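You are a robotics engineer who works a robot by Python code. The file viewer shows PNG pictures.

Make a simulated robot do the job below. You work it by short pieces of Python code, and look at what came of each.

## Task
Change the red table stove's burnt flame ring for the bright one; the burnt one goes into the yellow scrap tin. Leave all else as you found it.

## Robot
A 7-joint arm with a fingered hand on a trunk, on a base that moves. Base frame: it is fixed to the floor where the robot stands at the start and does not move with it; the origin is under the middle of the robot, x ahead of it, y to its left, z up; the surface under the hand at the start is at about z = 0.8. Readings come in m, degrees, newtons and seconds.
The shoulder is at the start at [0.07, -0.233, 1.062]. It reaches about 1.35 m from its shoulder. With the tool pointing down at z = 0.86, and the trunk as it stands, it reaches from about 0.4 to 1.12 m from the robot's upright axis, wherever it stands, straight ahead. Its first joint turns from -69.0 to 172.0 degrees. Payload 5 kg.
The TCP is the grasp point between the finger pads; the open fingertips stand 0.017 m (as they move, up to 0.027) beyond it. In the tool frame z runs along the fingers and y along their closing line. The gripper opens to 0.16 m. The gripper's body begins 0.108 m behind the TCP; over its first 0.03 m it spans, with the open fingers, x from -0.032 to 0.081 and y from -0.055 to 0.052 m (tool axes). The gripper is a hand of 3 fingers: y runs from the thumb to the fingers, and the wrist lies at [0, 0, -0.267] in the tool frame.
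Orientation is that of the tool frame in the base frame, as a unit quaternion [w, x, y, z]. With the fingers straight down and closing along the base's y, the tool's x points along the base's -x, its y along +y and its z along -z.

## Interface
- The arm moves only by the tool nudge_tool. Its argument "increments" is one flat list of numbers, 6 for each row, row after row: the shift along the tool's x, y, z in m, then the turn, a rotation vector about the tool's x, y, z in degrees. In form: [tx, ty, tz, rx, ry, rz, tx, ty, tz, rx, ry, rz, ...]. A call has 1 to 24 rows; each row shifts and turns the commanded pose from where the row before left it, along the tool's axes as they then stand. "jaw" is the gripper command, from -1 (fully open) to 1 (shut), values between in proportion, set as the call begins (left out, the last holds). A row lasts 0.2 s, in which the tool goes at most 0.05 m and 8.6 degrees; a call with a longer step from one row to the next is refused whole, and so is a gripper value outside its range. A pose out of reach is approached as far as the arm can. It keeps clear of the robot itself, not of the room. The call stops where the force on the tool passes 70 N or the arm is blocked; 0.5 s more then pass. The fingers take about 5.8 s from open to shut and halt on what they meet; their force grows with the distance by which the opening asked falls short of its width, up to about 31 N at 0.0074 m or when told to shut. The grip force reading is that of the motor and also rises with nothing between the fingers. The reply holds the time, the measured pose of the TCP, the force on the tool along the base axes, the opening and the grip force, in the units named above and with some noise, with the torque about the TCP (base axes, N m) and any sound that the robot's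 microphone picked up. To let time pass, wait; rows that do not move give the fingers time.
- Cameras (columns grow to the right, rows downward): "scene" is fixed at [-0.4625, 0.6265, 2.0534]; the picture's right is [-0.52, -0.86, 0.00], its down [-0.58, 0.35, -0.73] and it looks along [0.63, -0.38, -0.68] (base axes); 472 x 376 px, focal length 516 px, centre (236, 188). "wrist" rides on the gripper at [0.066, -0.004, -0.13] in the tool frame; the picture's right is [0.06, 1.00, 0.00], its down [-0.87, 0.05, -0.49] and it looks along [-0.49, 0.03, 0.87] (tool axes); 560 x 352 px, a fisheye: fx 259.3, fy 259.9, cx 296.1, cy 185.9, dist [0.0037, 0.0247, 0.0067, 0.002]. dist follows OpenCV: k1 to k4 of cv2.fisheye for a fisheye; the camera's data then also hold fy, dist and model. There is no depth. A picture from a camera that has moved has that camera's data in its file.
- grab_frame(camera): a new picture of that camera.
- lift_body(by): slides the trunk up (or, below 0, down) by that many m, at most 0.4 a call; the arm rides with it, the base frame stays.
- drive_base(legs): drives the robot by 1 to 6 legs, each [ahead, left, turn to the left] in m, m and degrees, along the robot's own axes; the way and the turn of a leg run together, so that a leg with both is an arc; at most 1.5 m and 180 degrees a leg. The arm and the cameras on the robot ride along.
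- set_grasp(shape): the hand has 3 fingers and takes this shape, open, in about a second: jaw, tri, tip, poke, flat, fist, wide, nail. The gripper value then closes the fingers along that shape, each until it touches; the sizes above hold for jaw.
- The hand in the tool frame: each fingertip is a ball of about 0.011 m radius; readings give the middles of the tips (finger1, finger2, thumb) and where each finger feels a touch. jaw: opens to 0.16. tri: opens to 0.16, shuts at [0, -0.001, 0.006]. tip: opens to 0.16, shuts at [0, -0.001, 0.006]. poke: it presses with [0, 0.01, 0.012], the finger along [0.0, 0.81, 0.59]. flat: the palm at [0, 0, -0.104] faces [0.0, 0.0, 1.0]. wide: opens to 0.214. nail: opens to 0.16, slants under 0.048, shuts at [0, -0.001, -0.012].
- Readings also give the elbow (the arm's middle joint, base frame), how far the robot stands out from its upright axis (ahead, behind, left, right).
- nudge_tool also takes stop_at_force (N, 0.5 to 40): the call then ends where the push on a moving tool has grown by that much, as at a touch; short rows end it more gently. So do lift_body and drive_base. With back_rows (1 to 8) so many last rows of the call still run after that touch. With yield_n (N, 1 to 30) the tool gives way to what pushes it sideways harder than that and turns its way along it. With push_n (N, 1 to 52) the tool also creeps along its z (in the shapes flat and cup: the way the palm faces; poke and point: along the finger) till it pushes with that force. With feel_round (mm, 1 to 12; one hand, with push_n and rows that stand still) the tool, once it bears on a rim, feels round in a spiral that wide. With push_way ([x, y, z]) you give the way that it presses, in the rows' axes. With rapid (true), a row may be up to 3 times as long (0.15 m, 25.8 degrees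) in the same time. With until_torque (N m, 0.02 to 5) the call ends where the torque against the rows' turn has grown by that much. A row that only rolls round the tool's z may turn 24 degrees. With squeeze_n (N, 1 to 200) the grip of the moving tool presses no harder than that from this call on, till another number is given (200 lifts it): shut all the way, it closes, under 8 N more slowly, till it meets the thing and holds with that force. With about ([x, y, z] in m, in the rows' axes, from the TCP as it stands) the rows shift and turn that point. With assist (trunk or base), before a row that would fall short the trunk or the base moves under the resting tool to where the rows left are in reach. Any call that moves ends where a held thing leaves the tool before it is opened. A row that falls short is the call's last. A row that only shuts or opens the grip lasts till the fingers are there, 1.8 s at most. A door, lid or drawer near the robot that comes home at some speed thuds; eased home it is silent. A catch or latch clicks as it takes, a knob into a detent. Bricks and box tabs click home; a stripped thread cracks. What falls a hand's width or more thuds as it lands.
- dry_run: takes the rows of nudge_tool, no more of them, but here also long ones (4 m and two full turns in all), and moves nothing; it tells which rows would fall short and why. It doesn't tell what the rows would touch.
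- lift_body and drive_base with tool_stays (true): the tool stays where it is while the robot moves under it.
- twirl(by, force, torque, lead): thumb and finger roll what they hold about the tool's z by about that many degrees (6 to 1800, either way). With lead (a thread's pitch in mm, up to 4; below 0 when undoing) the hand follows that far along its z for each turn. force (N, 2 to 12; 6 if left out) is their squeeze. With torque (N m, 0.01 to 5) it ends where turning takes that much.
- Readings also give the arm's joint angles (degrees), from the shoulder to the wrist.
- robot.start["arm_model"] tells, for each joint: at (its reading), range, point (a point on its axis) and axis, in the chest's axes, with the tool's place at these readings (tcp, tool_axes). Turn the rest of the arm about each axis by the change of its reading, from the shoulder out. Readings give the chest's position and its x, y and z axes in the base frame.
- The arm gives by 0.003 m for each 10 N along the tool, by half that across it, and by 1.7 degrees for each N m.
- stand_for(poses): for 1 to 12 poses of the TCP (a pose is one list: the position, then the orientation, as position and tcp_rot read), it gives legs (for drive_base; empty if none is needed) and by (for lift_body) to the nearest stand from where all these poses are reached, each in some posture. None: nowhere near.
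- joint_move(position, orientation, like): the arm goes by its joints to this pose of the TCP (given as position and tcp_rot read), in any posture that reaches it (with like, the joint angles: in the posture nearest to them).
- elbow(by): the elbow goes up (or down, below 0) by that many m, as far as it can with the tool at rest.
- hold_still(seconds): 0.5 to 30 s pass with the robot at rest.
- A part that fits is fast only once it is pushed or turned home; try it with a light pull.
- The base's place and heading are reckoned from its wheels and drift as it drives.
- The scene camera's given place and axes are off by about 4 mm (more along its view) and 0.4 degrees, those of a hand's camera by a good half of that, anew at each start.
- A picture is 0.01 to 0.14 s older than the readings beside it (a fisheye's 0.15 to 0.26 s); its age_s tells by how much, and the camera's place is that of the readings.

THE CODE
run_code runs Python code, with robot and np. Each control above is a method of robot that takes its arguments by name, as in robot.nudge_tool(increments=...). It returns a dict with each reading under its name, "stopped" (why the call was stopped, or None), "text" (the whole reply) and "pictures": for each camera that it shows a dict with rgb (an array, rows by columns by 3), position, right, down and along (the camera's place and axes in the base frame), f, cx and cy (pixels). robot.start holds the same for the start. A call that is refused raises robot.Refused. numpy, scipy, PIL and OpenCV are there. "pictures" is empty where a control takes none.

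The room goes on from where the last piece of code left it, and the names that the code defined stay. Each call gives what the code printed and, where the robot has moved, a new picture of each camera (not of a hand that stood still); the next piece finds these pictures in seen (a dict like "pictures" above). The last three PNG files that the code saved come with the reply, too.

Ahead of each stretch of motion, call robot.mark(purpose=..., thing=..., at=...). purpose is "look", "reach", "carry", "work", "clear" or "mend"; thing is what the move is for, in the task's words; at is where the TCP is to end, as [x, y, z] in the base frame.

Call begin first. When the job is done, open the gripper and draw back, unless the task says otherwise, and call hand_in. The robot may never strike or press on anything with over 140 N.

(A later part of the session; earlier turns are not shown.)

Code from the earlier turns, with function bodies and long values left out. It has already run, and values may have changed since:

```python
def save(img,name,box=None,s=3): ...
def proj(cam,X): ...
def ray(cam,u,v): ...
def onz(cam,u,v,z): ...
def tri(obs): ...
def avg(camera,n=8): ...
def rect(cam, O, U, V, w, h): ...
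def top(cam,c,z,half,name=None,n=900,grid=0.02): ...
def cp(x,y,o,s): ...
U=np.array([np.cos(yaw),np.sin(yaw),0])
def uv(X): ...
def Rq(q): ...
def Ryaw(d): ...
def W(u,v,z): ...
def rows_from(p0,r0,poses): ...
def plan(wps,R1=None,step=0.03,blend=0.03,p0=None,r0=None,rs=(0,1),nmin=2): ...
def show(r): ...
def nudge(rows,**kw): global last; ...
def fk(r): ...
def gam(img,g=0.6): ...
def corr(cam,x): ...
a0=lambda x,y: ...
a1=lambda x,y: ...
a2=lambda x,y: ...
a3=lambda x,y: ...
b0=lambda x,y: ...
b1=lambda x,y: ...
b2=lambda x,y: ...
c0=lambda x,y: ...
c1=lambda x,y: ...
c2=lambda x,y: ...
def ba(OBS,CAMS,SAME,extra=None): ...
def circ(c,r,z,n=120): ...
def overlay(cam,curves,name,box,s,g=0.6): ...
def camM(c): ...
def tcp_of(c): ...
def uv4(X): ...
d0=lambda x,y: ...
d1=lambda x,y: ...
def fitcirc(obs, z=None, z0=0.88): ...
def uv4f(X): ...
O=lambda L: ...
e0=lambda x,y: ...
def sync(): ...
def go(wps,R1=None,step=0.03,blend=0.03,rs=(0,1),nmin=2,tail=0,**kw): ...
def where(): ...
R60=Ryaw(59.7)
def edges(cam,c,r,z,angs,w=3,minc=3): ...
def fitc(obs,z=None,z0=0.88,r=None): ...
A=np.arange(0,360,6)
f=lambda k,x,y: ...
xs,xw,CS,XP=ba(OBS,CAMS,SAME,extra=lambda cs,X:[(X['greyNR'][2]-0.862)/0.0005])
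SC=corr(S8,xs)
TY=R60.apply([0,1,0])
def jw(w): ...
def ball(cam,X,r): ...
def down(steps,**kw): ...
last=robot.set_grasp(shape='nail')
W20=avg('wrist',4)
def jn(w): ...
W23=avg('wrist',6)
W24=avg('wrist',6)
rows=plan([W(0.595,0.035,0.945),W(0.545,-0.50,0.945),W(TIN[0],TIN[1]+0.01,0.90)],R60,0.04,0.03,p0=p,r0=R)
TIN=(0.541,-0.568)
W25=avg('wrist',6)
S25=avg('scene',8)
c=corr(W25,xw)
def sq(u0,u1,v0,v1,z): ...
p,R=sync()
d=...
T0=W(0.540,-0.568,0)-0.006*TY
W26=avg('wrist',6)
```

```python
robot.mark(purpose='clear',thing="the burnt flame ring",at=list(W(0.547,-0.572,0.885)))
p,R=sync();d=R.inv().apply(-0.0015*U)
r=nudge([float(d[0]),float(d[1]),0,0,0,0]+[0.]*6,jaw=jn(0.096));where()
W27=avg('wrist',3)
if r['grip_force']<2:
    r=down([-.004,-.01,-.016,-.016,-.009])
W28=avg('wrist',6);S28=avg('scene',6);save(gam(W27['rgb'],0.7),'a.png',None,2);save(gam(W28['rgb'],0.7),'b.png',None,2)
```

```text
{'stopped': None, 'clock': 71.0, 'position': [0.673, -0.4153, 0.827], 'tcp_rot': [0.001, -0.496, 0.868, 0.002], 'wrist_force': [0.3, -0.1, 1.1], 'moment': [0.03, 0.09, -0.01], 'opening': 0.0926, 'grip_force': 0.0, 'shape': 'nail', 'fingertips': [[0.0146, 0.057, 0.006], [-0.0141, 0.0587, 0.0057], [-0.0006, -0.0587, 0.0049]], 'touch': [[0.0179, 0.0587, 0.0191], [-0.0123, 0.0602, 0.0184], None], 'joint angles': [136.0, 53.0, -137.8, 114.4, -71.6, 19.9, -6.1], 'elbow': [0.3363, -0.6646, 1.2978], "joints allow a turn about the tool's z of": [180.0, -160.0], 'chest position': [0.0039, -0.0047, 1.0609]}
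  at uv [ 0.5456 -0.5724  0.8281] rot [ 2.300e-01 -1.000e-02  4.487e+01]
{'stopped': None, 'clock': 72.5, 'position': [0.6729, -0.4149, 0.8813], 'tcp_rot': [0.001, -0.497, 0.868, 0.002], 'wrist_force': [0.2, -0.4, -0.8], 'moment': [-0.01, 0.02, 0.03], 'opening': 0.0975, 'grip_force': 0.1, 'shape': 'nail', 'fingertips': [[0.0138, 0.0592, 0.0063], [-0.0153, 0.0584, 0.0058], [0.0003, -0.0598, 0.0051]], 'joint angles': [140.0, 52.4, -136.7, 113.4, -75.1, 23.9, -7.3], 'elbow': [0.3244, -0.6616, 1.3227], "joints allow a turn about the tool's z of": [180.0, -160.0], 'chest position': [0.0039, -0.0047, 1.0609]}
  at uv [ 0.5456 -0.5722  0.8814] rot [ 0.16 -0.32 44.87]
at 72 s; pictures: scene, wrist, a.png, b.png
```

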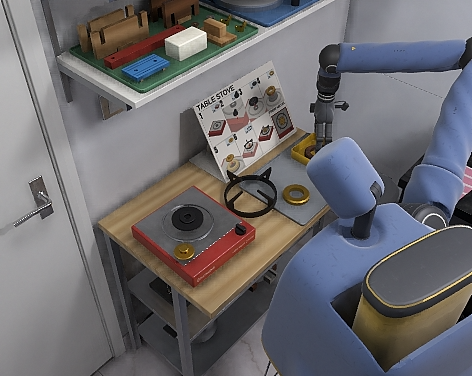

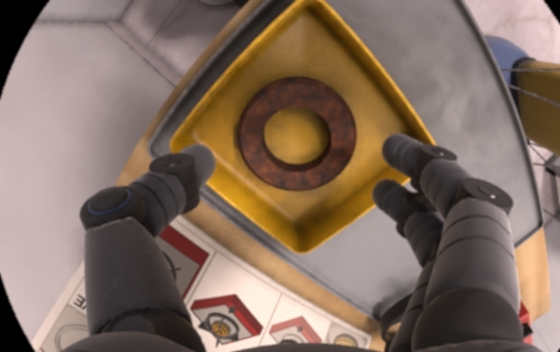

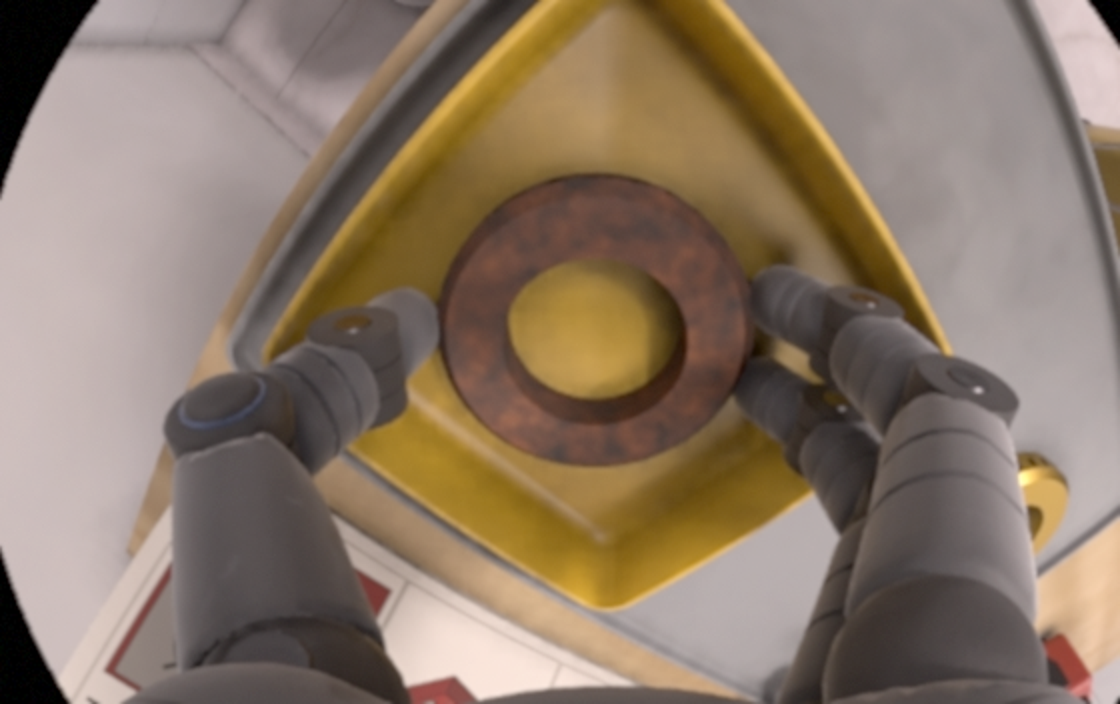

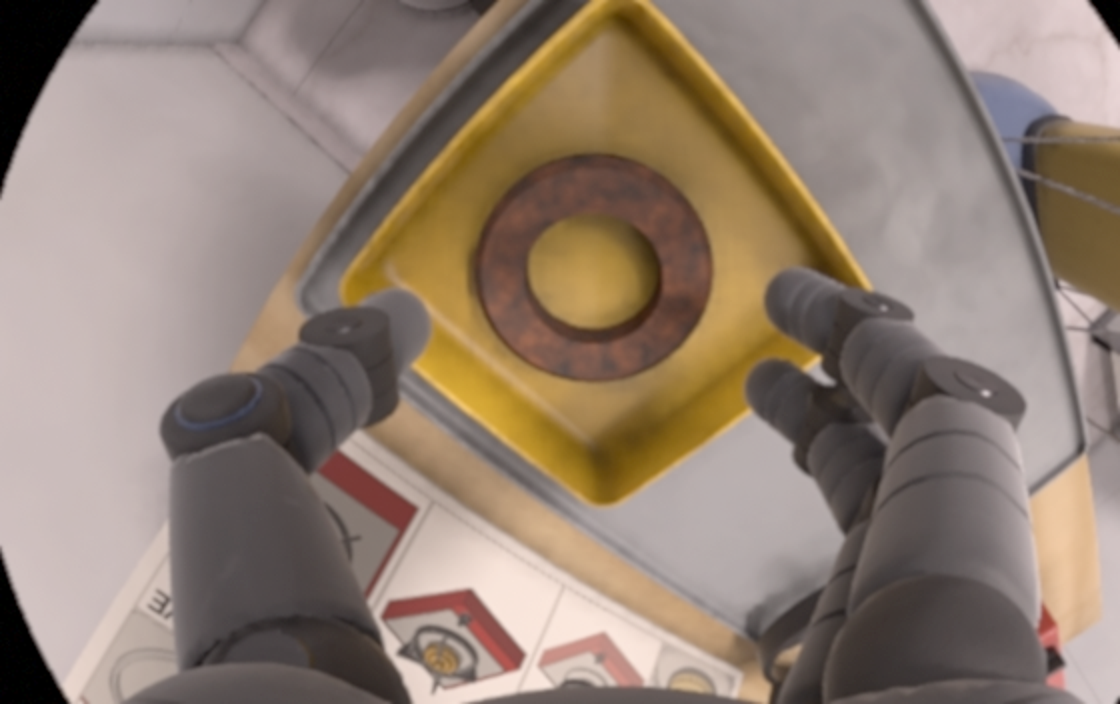

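```python
NR=(0.462,-0.3445)
p,R=sync();rows=plan([W(*NR,0.885),W(*NR,0.853)],R60,0.03,0.025,p0=p,r0=R)
t=robot.dry_run(increments=rows+[0,0,.033,0,0,0])['text'];print(t)
if t.startswith('every'):
    robot.mark(purpose='reach',thing="the bright flame ring",at=list(W(*NR,0.823)))
    r=nudge(rows+[0.]*6,jaw=jn(0.11));where()
    W29=avg('wrist',6);c=corr(W29,xw)
    fr=fitc(edges(c,NR,0.026,0.820,A,8),z=0.820);print(fr,fitc(edges(c,fr[0][:2],0.026,0.820,A,4),r=0.0266,z0=0.82))
    overlay(c,[circ(fr[0][:2],0.0266,0.82),circ(fr[0][:2],0.047,0.816)],'a.png',(100,20,490,300),3.3,0.8)
```

```text
every row is in reach
fingertips at the last pose, as now bent (base frame): [[0.476, -0.2, 0.814], [0.491, -0.174, 0.814], [0.586, -0.247, 0.815]]
{'stopped': None, 'clock': 75.0, 'position': [0.5358, -0.2153, 0.8535], 'tcp_rot': [-0.002, -0.496, 0.869, -0.002], 'wrist_force': [0.3, 0.7, 0.2], 'moment': [0.0, -0.02, 0.01], 'opening': 0.1094, 'grip_force': 0.0, 'shape': 'nail', 'fingertips': [[0.0152, 0.0648, 0.0059], [-0.0155, 0.0647, 0.0072], [0.0002, -0.0675, 0.005]], 'joint angles': [135.8, 42.7, -124.6, 136.5, -66.5, 21.2, 28.7], 'elbow': [0.3861, -0.5894, 1.3598], "joints allow a turn about the tool's z of": [140.0, -200.0], 'chest position': [0.0032, -0.0041, 1.0631]}
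  at uv [ 0.4627 -0.3442  0.853 ] rot [-3.10e-01  4.00e-02  4.47e+01]
(array([ 0.46  , -0.3445,  0.0266,  0.82  ]), 8e-05, 60) (array([ 0.46  , -0.3445,  0.0264,  0.8199]), 6e-05, 60)
at 75 s; pictures: scene, wrist, a.png
```

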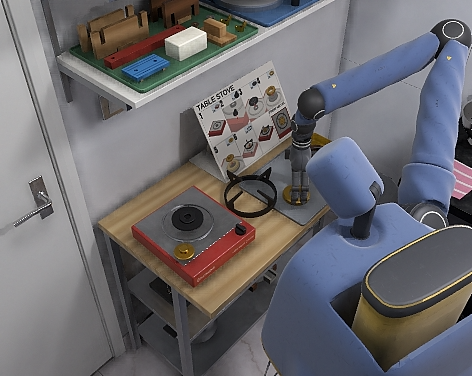

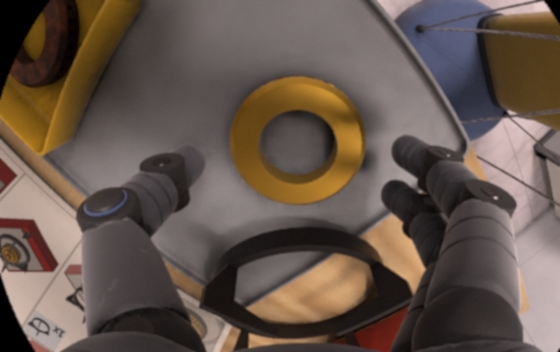

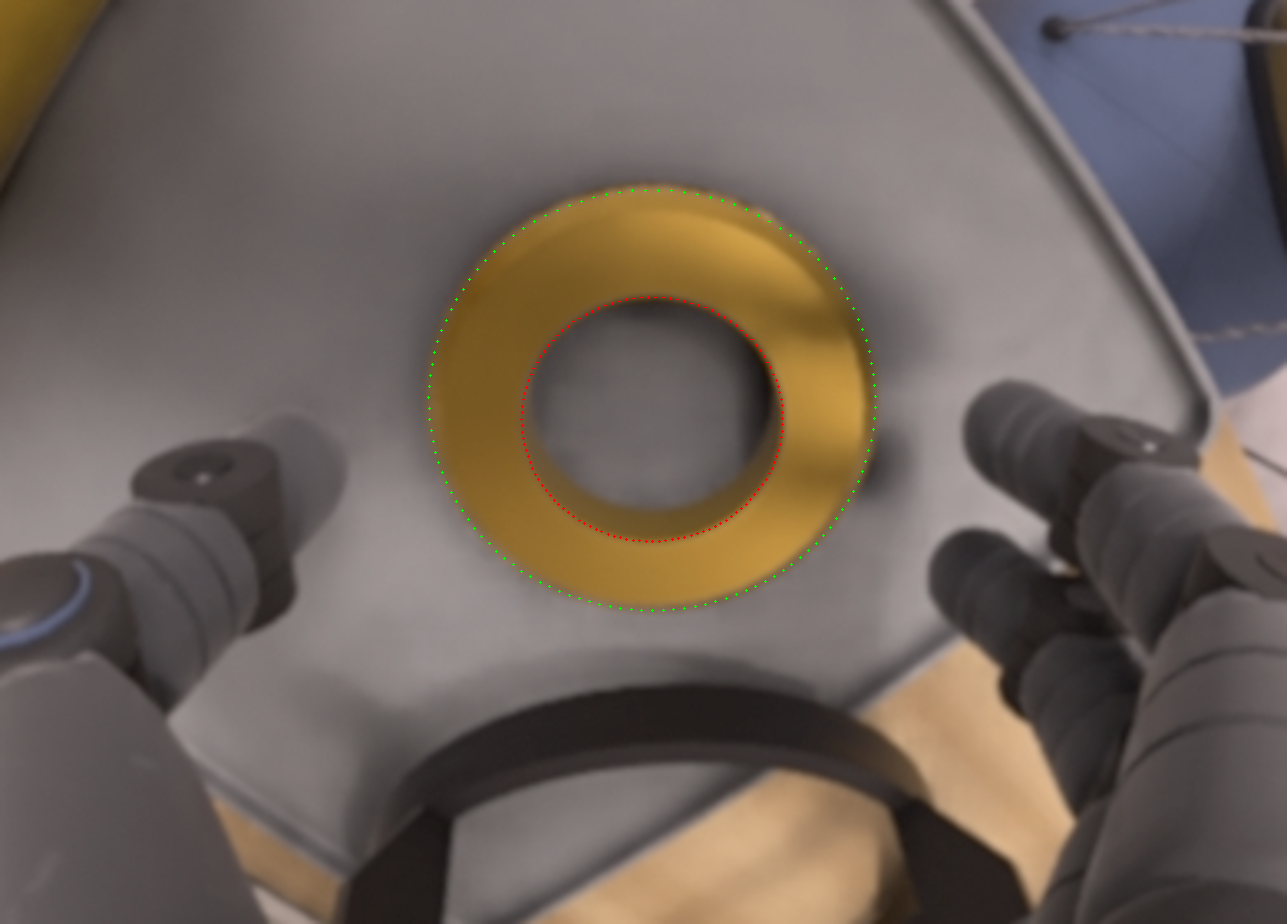

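```python
def downto(uvt,st,k=3,**kw):
    p,R=sync();d=W(*uvt,p[2])-p;rows=[]
    for i,s in enumerate(st): rows+=list(R.inv().apply(d/k*(i<k)+np.array([0,0,-s])))+[0,0,0]
    r=nudge([float(x) for x in rows],**kw);where();return r
r=downto((0.462,-0.3453),[.005]*4+[.004,.002]+[.0015]*6,stop_at_force=2.5,jaw=jn(0.103))
r=nudge([0,0,.001,0,0,0]+[0.]*18,jaw=1,squeeze_n=22,push_n=4);N_pick,_=where()
W30=avg('wrist',6);c=corr(W30,xw);print(fitc(edges(c,fr[0][:2],0.0266,0.820,A,4),r=0.0266,z0=0.82))
save(gam(W30['rgb'],0.8),'a.png',(100,20,490,300),3.3)
```

```text
{'stopped': "stopped in row 11: the force on the tool changed by as much as was asked; the commanded pose now lies on the row's line, as far along as the tool got", 'clock': 77.7, 'position': [0.5355, -0.2178, 0.8229], 'tcp_rot': [-0.001, -0.494, 0.869, -0.001], 'wrist_force': [0.8, 0.4, 1.0], 'moment': [0.03, 0.03, -0.06], 'opening': 0.1005, 'grip_force': 0.0, 'shape': 'nail', 'fingertips': [[0.015, 0.062, 0.0068], [-0.0147, 0.062, 0.0066], [-0.0001, -0.0628, 0.0051]], 'touch': [None, [-0.0193, 0.0646, 0.0189], None], 'joint angles': [133.5, 42.7, -126.2, 137.0, -65.2, 17.8, 28.7], 'elbow': [0.4004, -0.5926, 1.3463], "joints allow a turn about the tool's z of": [140.0, -200.0], 'chest position': [0.0041, -0.0031, 1.0603], 'stopped in row 11': "the force on the tool changed by as much as was asked; the commanded pose now lies on the row's line, as far along as the tool got"}
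  at uv [ 0.4629 -0.3459  0.8239] rot [-1.50e-01  4.00e-02  4.47e+01]
{'stopped': None, 'clock': 79.0, 'position': [0.5347, -0.2168, 0.8233], 'tcp_rot': [-0.003, -0.496, 0.868, 0.0], 'wrist_force': [-2.3, 1.0, 1.0], 'mean force': [-1.62, 0.51, 2.24], 'moment': [0.06, 0.06, 0.02], 'opening': 0.0908, 'grip_force': 8.9, 'shape': 'nail', 'fingertips': [[0.0156, 0.0537, 0.006], [-0.0147, 0.0535, 0.0053], [0.0003, -0.0612, 0.0055]], 'touch': [[0.0118, 0.0499, 0.013], [-0.0161, 0.0515, 0.0131], None], 'joint angles': [133.4, 42.7, -126.2, 136.9, -65.2, 17.9, 28.7], 'elbow': [0.4009, -0.5937, 1.345], "joints allow a turn about the tool's z of": [140.0, -200.0], 'chest position': [0.0039, -0.0031, 1.0602]}
  at uv [ 0.4616 -0.3467  0.8242] rot [1.000e-02 1.300e-01 4.473e+01]
(array([ 0.461 , -0.3457,  0.0266,  0.8217]), 7e-05, 60)
at 79 s; pictures: scene, wrist, a.png
```

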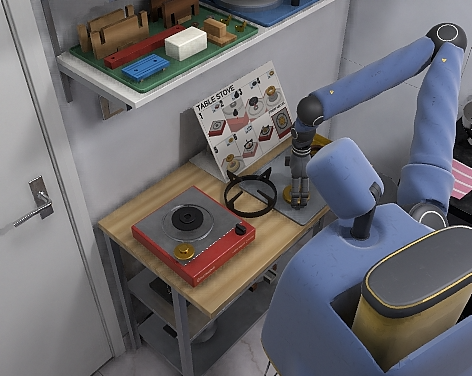

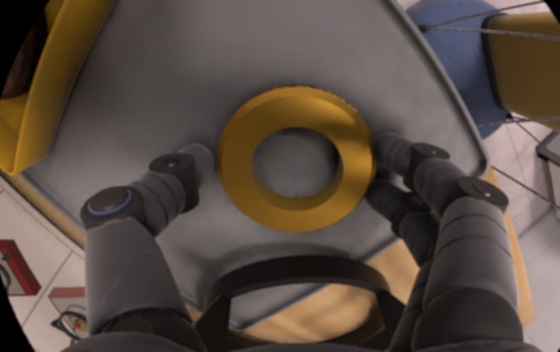

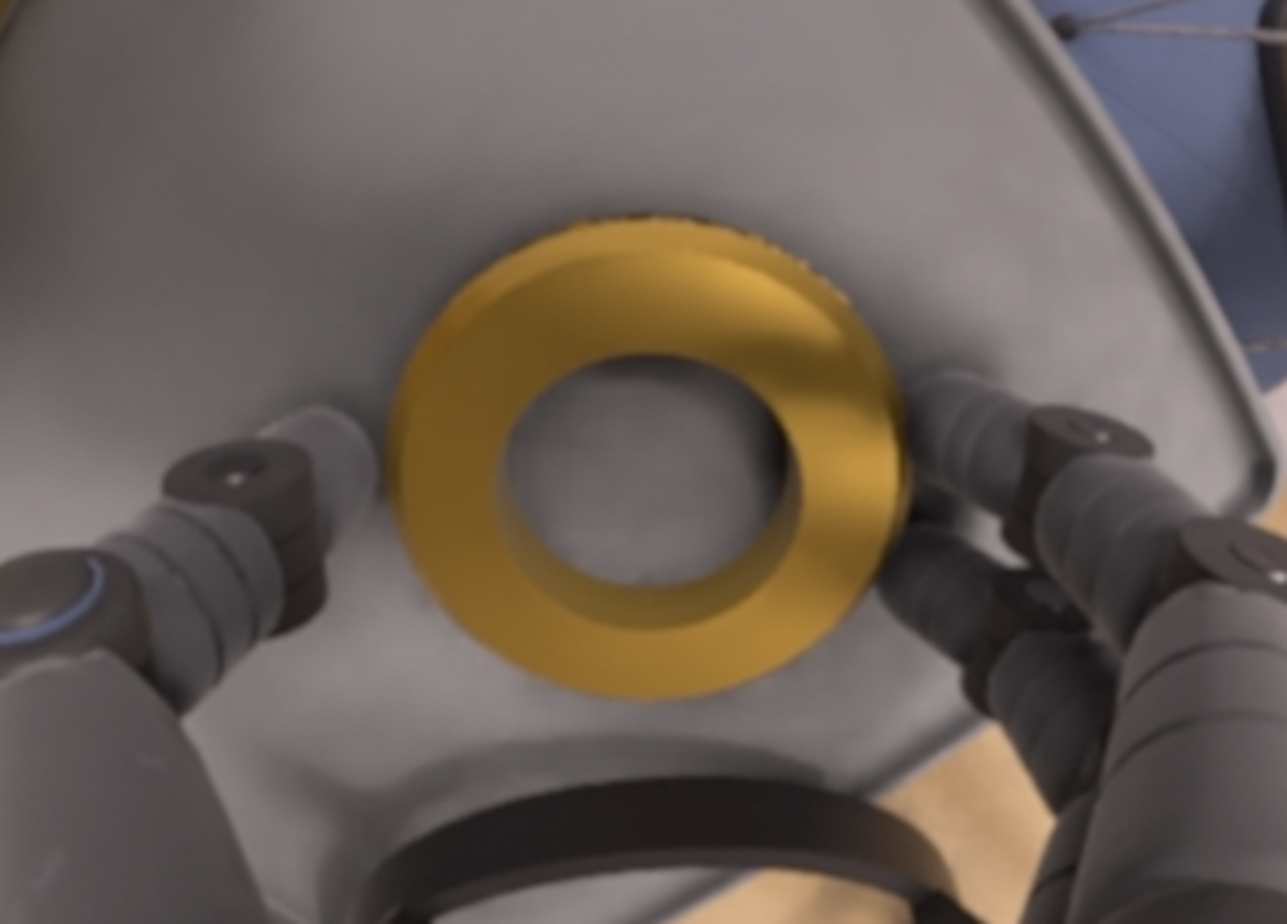

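```python
r=nudge([0.]*18,jaw=1,squeeze_n=22);N_pick,_=where()
W30=avg('wrist',6);c=corr(W30,xw);print(fitc(edges(c,fr[0][:2],0.0266,0.820,A,4),r=0.0266,z0=0.82))
save(gam(W30['rgb'],0.8),'a.png',(100,20,490,300),3.3)
```

```text
{'stopped': None, 'clock': 79.9, 'position': [0.5347, -0.217, 0.8232], 'tcp_rot': [-0.003, -0.496, 0.868, 0.001], 'wrist_force': [-0.9, -0.1, 1.6], 'mean force': [-0.87, 0.93, 1.45], 'moment': [0.1, 0.18, 0.04], 'opening': 0.0845, 'grip_force': 21.8, 'shape': 'nail', 'fingertips': [[0.0152, 0.0518, 0.0056], [-0.0152, 0.0522, 0.006], [-0.0002, -0.0555, 0.0049]], 'touch': [[0.0133, 0.0449, 0.0088], [-0.0152, 0.0446, 0.0082], [-0.0011, -0.0471, 0.0052]], 'joint angles': [133.4, 42.7, -126.2, 136.8, -65.2, 18.0, 28.6], 'elbow': [0.4009, -0.5937, 1.345], "joints allow a turn about the tool's z of": [140.0, -200.0], 'chest position': [0.004, -0.0031, 1.0603]}
  at uv [ 0.4623 -0.3458  0.8231] rot [2.000e-02 2.400e-01 4.471e+01]
(array([ 0.4616, -0.3445,  0.0258,  0.8207]), 8e-05, 60)
at 80 s; pictures: scene, wrist, a.png
```

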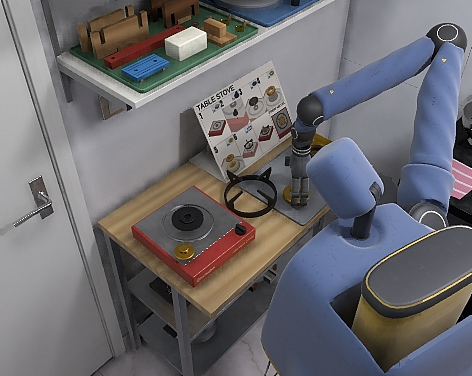

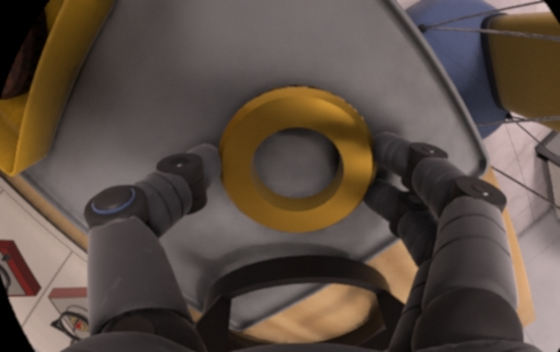

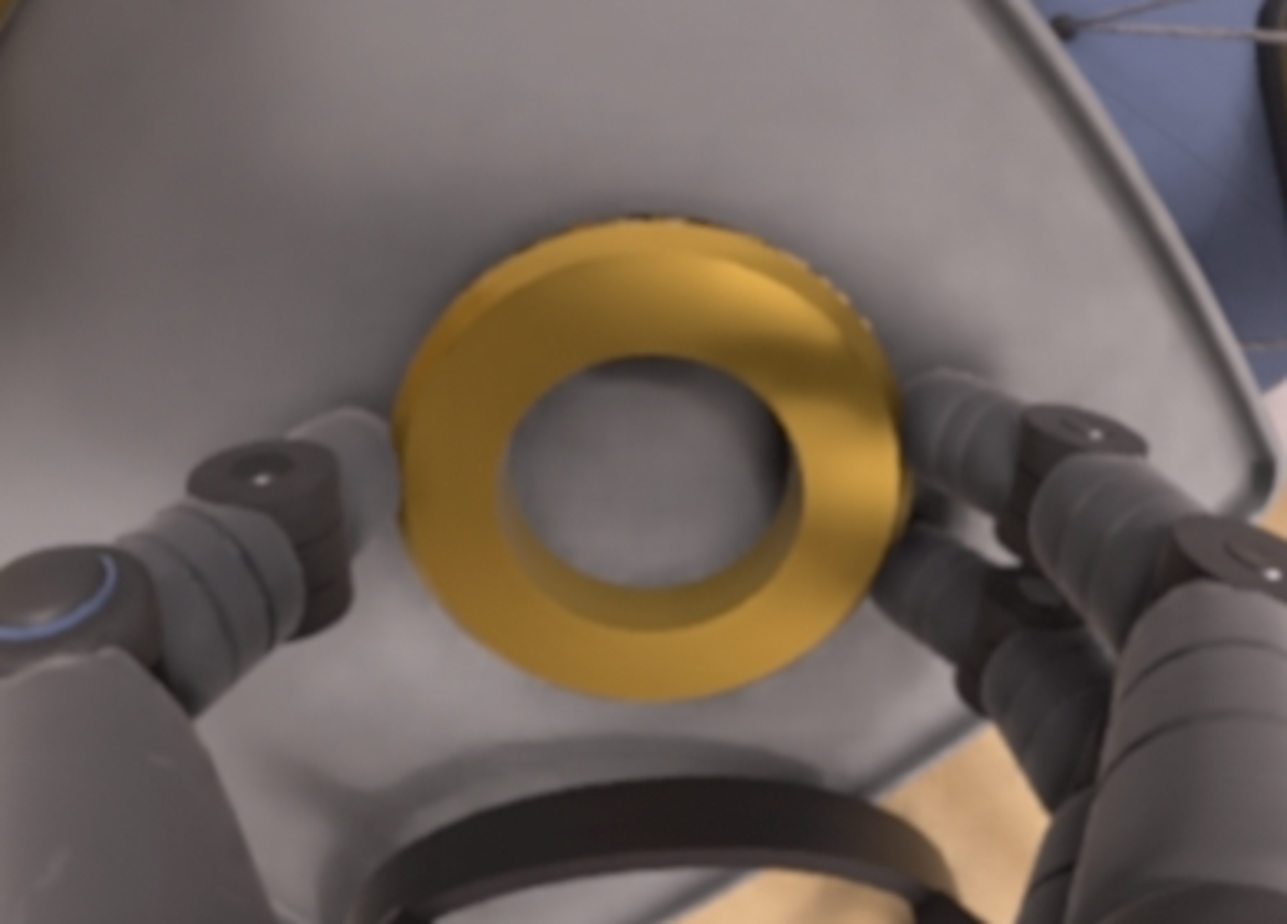

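```python
robot.mark(purpose='carry',thing="the bright flame ring",at=list(W(0.5955,0.034,0.903)))
r=down([-.001,-.002,-.003,-.004,-.003,0,0])
W31=avg('wrist',6)
im=np.hstack([gam(w['rgb'],0.8)[65:250,200:400] for w in(W30,W31)]);save(im,'a.png',None,4)
```

```text
{'stopped': None, 'clock': 81.4, 'position': [0.5359, -0.2173, 0.8353], 'tcp_rot': [-0.001, -0.495, 0.869, -0.001], 'wrist_force': [-0.6, 0.6, -1.6], 'mean force': [-0.09, -0.35, -2.0], 'moment': [-0.03, -0.03, -0.01], 'opening': 0.0844, 'grip_force': 21.5, 'shape': 'nail', 'fingertips': [[0.0149, 0.0516, 0.0048], [-0.0152, 0.0522, 0.006], [-0.0002, -0.0555, 0.0049]], 'touch': [[0.0129, 0.0434, 0.0057], [-0.0139, 0.0437, 0.006], [-0.0008, -0.047, 0.0058]], 'joint angles': [134.4, 42.8, -125.5, 136.8, -65.9, 19.2, 28.6], 'elbow': [0.3962, -0.5938, 1.3493], "joints allow a turn about the tool's z of": [140.0, -200.0], 'chest position': [0.0043, -0.0032, 1.0602]}
  at uv [ 0.4635 -0.3457  0.836 ] rot [-2.000e-01  4.000e-02  4.473e+01]
at 81 s; pictures: scene, wrist, a.png
```

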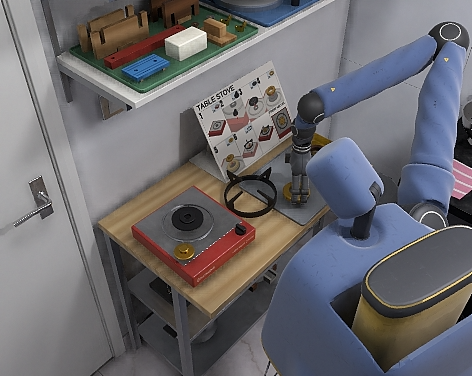

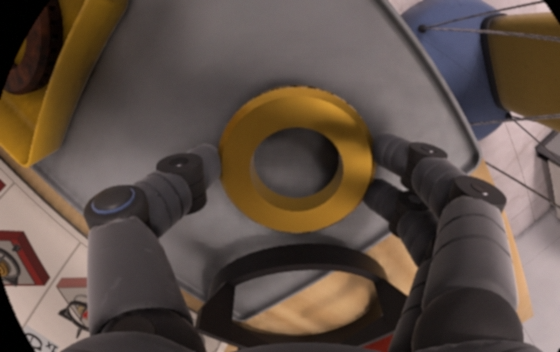

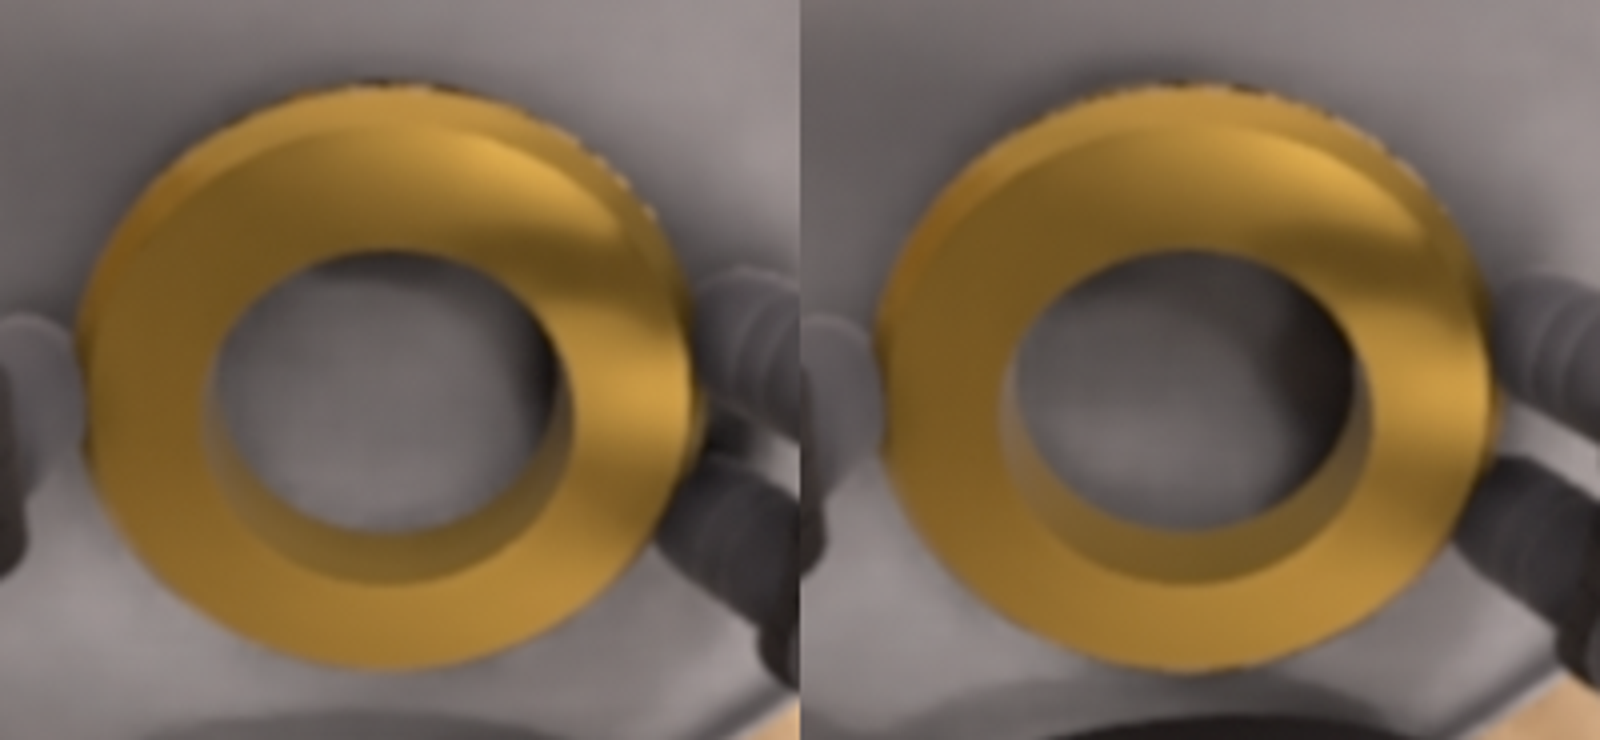

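```python
r=go([W(0.463,-0.3457,0.942),W(0.5943,0.034,0.942),W(0.5943,0.034,0.921)],R60,step=0.028,blend=0.035,tail=2)
W32=avg('wrist',8);c=corr(W32,xw);p,R=sync()
def ringinhand(c,p):
    g=uv4f(p)[:2]+[-0.0007,0.0013];return fitc(edges(c,g,0.0266,p[2]-0.0024,A,3),r=0.0266,z0=p[2])
rr=ringinhand(c,p);print('ring',rr)
def burner(c):
    return (fitc(edges(c,(0.593,0.0344),0.0109,0.892,A,4,1),z=0.892),fitc(edges(c,(0.594,0.035),0.050,0.884,np.r_[160:290:3],4),z=0.884,r=0.05))
print('now',burner(c));print('before',burner(corr(W23,xw)));print('before',burner(corr(W24,xw)))
overlay(c,[circ(rr[0][:2],0.0266,rr[0][3]),circ(rr[0][:2],0.0109,0.892),circ(rr[0][:2],0.05,0.884),circ(rr[0][:2],0.081,0.862)],'a.png',(180,15,420,260),4.8,0.55)
```

```text
{'stopped': None, 'clock': 86.5, 'position': [0.5649, 0.1826, 0.9201], 'tcp_rot': [0.0, -0.499, 0.867, 0.0], 'wrist_force': [-0.2, 0.4, -1.9], 'mean force': [-0.13, -0.14, -2.54], 'moment': [0.0, -0.02, -0.01], 'opening': 0.0844, 'grip_force': 21.6, 'shape': 'nail', 'fingertips': [[0.0149, 0.0516, 0.0048], [-0.0152, 0.0522, 0.006], [-0.0003, -0.056, 0.005]], 'touch': [[0.0129, 0.0439, 0.0061], [-0.013, 0.0439, 0.0064], [-0.0009, -0.0474, 0.0052]], 'joint angles': [131.5, 3.2, -107.8, 111.1, -60.2, 33.0, 50.2], 'elbow': [0.4994, -0.2304, 1.4261], "joints allow a turn about the tool's z of": [120.0, -240.0], 'chest position': [0.0047, -0.0022, 1.0609]}
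  at uv [0.5916 0.0337 0.9186] rot [-0.09 -0.09 45.22]
ring (array([0.5915, 0.0352, 0.0266, 0.9151]), 7e-05, 60)
now ((array([0.5904, 0.0335, 0.0105, 0.892 ]), 0.00016, 48), (array([0.5921, 0.0353, 0.05  , 0.884 ]), 0.00034, 41))
before ((array([0.593 , 0.0344, 0.0109, 0.892 ]), 0.00027, 60), (array([0.5939, 0.0352, 0.05  , 0.884 ]), 0.00018, 44))
before ((array([0.5926, 0.0352, 0.0109, 0.892 ]), 0.00031, 60), (array([0.5936, 0.0363, 0.05  , 0.884 ]), 0.00023, 44))
at 87 s; pictures: scene, wrist, a.png
```

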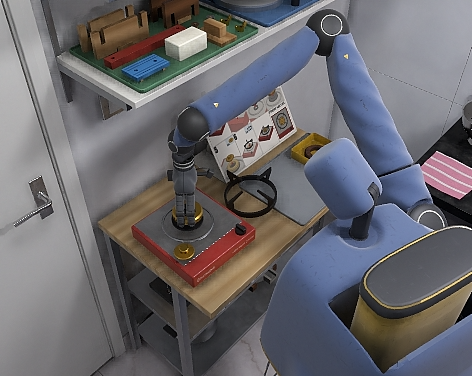

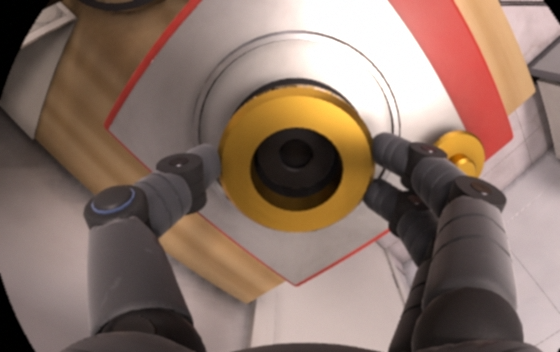

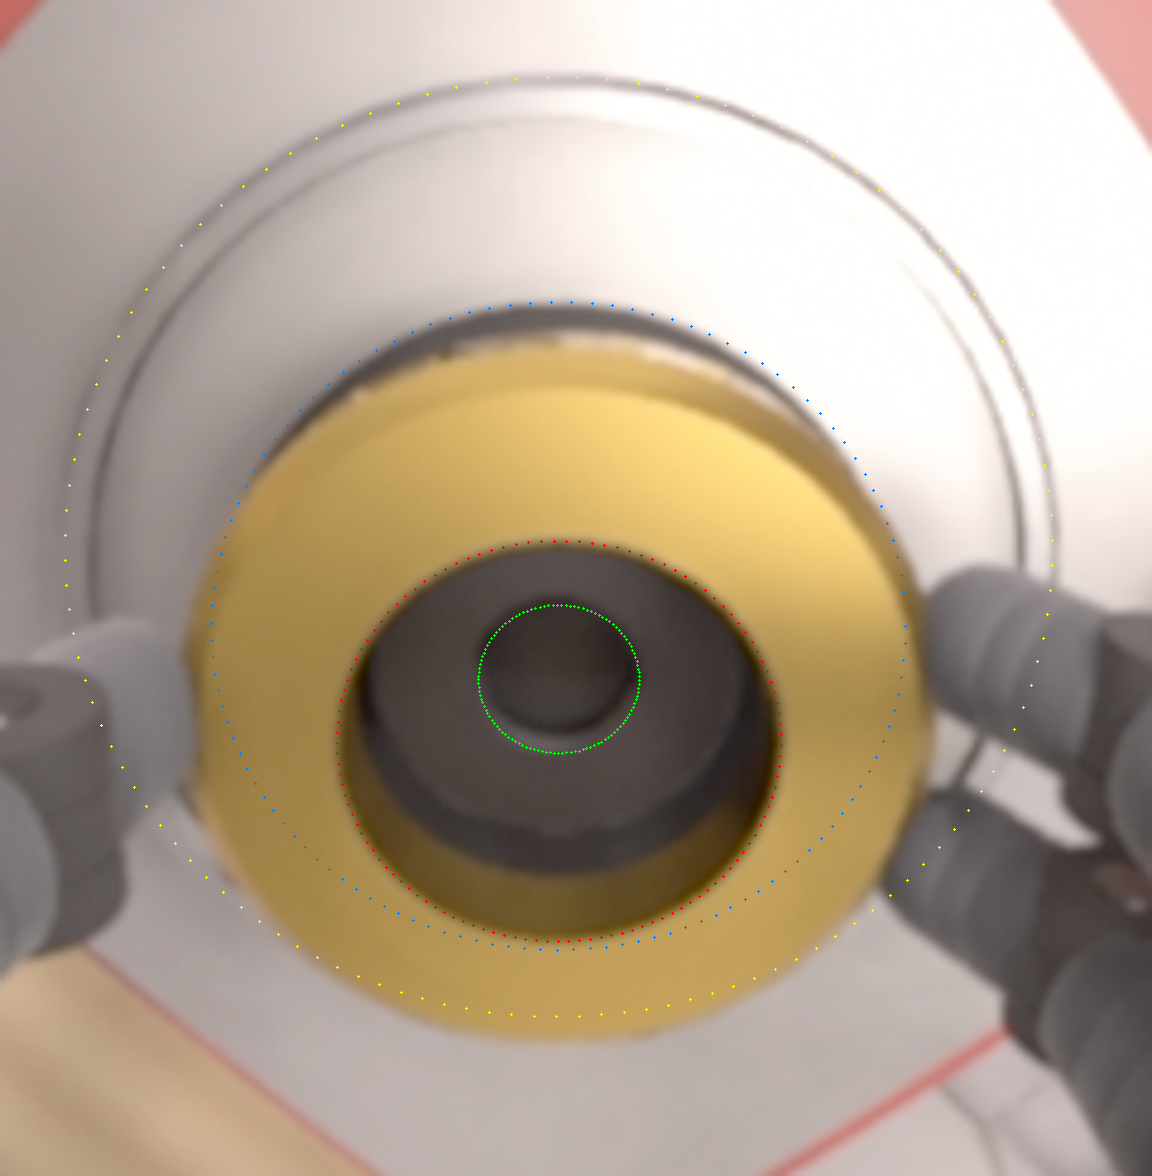

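```python
r=down([.002,.002]+[.0015]*10,stop_at_force=5)
W33=avg('wrist',8);c=corr(W33,xw);p,R=sync();rr=ringinhand(c,p);print('ring',rr);print('now',burner(c))
im=np.hstack([gam(w['rgb'],0.5)[65:250,200:400] for w in(W23,W33)]);save(im,'a.png',None,4)
```

```text
{'stopped': None, 'clock': 89.2, 'position': [0.5659, 0.1825, 0.9018], 'tcp_rot': [-0.001, -0.499, 0.867, 0.001], 'wrist_force': [0.3, 0.1, 1.3], 'moment': [0.07, 0.09, 0.01], 'opening': 0.0844, 'grip_force': 21.7, 'shape': 'nail', 'fingertips': [[0.0149, 0.0516, 0.0048], [-0.0152, 0.0522, 0.006], [-0.0003, -0.0555, 0.0049]], 'touch': [[0.0132, 0.0437, 0.0056], [-0.0137, 0.0431, 0.0063], [-0.0008, -0.0472, 0.0047]], 'joint angles': [130.0, 3.0, -108.3, 111.4, -59.8, 31.3, 50.5], 'elbow': [0.5095, -0.2257, 1.4124], "joints allow a turn about the tool's z of": [120.0, -240.0], 'chest position': [0.0046, -0.0022, 1.061]}
  at uv [0.5924 0.0336 0.9014] rot [ 0.05 -0.1  45.21]
ring (array([0.5923, 0.0351, 0.0266, 0.8979]), 5e-05, 60)
now ((array([0.5906, 0.0335, 0.0108, 0.892 ]), 0.00022, 36), (array([0.5917, 0.035 , 0.05  , 0.884 ]), 0.00025, 34))
at 89 s; pictures: scene, wrist, a.png
```

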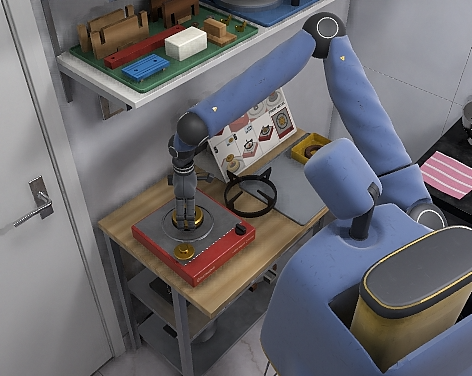

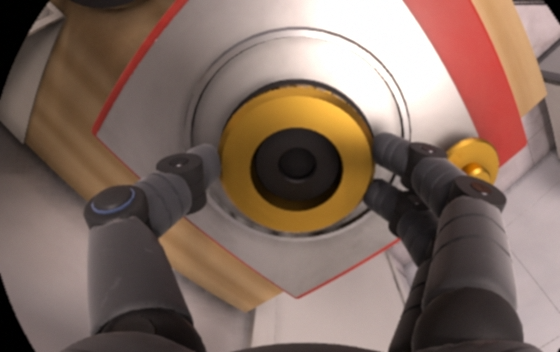

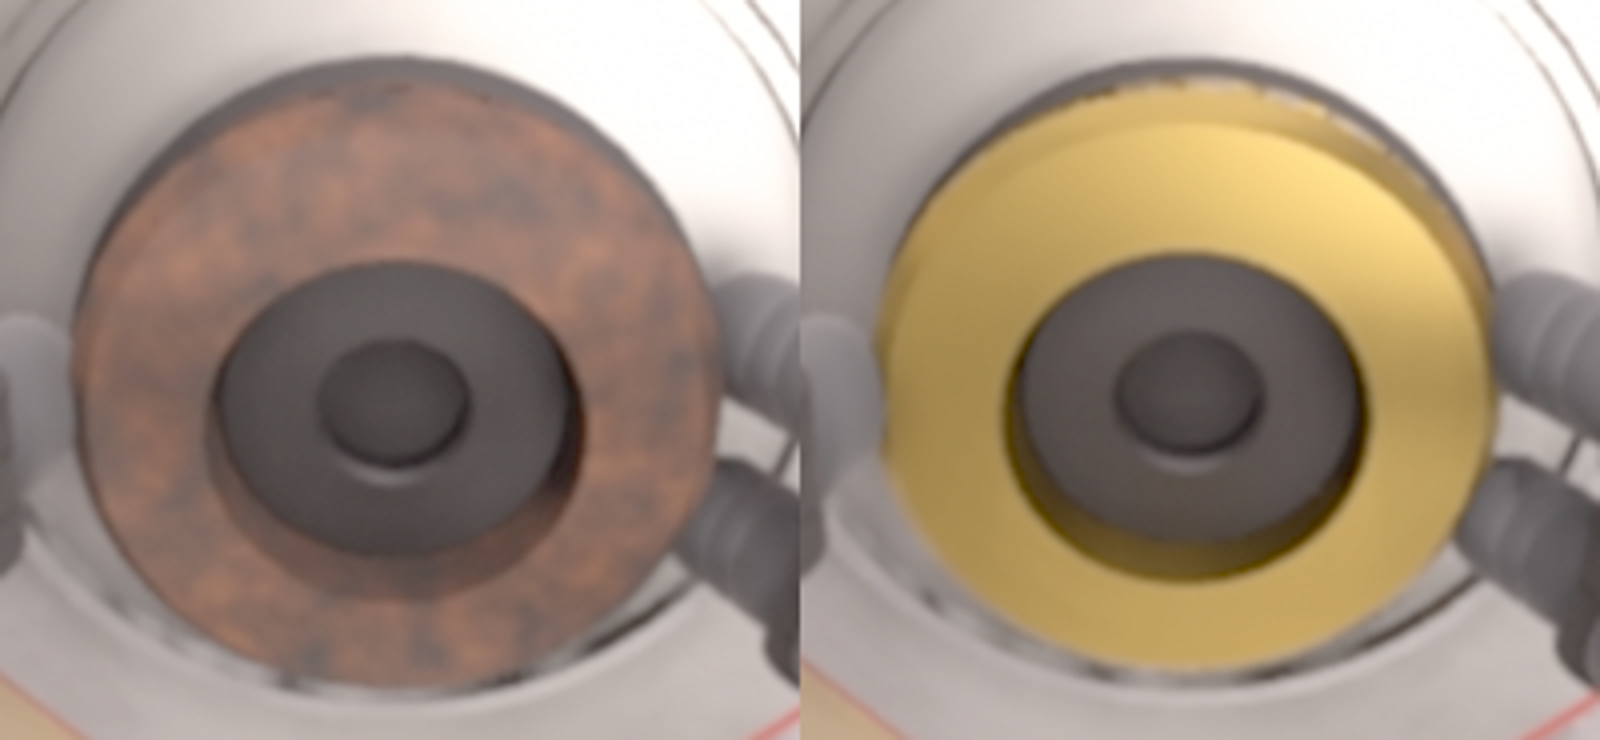

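```python
robot.mark(purpose='clear',thing="the bright flame ring",at=list(W(0.593,0.034,0.94)))
r=nudge([0,0,.0007,0,0,0]+[0.]*6,jaw=jn(0.104))
if r['grip_force']<2:
    r=down([-.005,-.012,-.014,-.008])
    W34=avg('wrist',4)
    robot.mark(purpose='reach',thing="the burner's brass cap",at=list(W(0.5028,0.129,0.882)))
    r=go([W(0.5028,0.129,0.942),W(0.5028,0.129,0.925)],R60,step=0.009,blend=0.015,jaw=jn(0.031))
    W35=avg('wrist',6);S35=avg('scene',8);c=corr(W35,xw)
    print(fitc(edges(c,(0.501,0.130),0.0307,0.880,np.r_[-30:75:5,150:290:5],5),z=0.880))
    print(fitc(edges(corr(W20,xw),(0.501,0.130),0.0307,0.880,np.r_[0:60:5,170:290:5],5),z=0.880))
    save(gam(W35['rgb'],0.8),'a.png',None,2.5);save(gam(W34['rgb'],0.8),'b.png',(180,15,420,260),4)
```

```text
{'stopped': None, 'clock': 91.0, 'position': [0.5647, 0.1829, 0.901], 'tcp_rot': [0.0, -0.499, 0.867, 0.0], 'wrist_force': [0.5, -0.1, 0.5], 'moment': [0.01, 0.01, -0.01], 'opening': 0.1032, 'grip_force': 0.1, 'shape': 'nail', 'fingertips': [[0.0151, 0.0616, 0.0065], [-0.0148, 0.0631, 0.0055], [0.0005, -0.0639, 0.0046]], 'joint angles': [129.9, 2.9, -108.3, 111.5, -59.9, 31.1, 50.7], 'elbow': [0.5084, -0.2269, 1.4155], "joints allow a turn about the tool's z of": [120.0, -240.0], 'chest position': [0.0046, -0.0023, 1.0609]}
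{'stopped': None, 'clock': 92.2, 'position': [0.5645, 0.1824, 0.9389], 'tcp_rot': [0.0, -0.499, 0.867, 0.0], 'wrist_force': [-0.2, 0.7, -1.0], 'moment': [-0.01, -0.02, -0.04], 'opening': 0.1036, 'grip_force': 0.0, 'shape': 'nail', 'fingertips': [[0.0151, 0.0616, 0.0065], [-0.0148, 0.0631, 0.0055], [0.0005, -0.0639, 0.0046]], 'joint angles': [132.2, 3.7, -106.7, 110.2, -61.6, 34.5, 49.3], 'elbow': [0.4942, -0.2337, 1.4315], "joints allow a turn about the tool's z of": [120.0, -240.0], 'chest position': [0.0044, -0.0023, 1.0609]}
  at uv [0.5939 0.0343 0.9399] rot [-3.000e-02 -8.000e-02  4.524e+01]
{'stopped': None, 'clock': 96.3, 'position': [0.4531, 0.253, 0.9225], 'tcp_rot': [0.0, -0.499, 0.866, 0.0], 'wrist_force': [0.1, 0.6, -0.4], 'moment': [-0.01, 0.06, -0.03], 'opening': 0.0315, 'grip_force': 0.1, 'shape': 'nail', 'fingertips': [[0.0155, 0.0265, -0.0118], [-0.0144, 0.0254, -0.0119], [-0.0004, -0.0271, -0.0127]], 'joint angles': [132.0, -3.6, -99.1, 114.8, -60.0, 32.6, 63.9], 'elbow': [0.4915, -0.1641, 1.4319], "joints allow a turn about the tool's z of": [110.0, -250.0], 'chest position': [0.0043, -0.0007, 1.0616]}
  at uv [0.5033 0.1301 0.9236] rot [ 0.05 -0.21 45.27]
(array([0.5016, 0.1321, 0.031 , 0.88  ]), 0.00044, 45)
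(array([0.501 , 0.1309, 0.0312, 0.88  ]), 0.00019, 36)
at 96 s; pictures: scene, wrist, a.png, b.png
```

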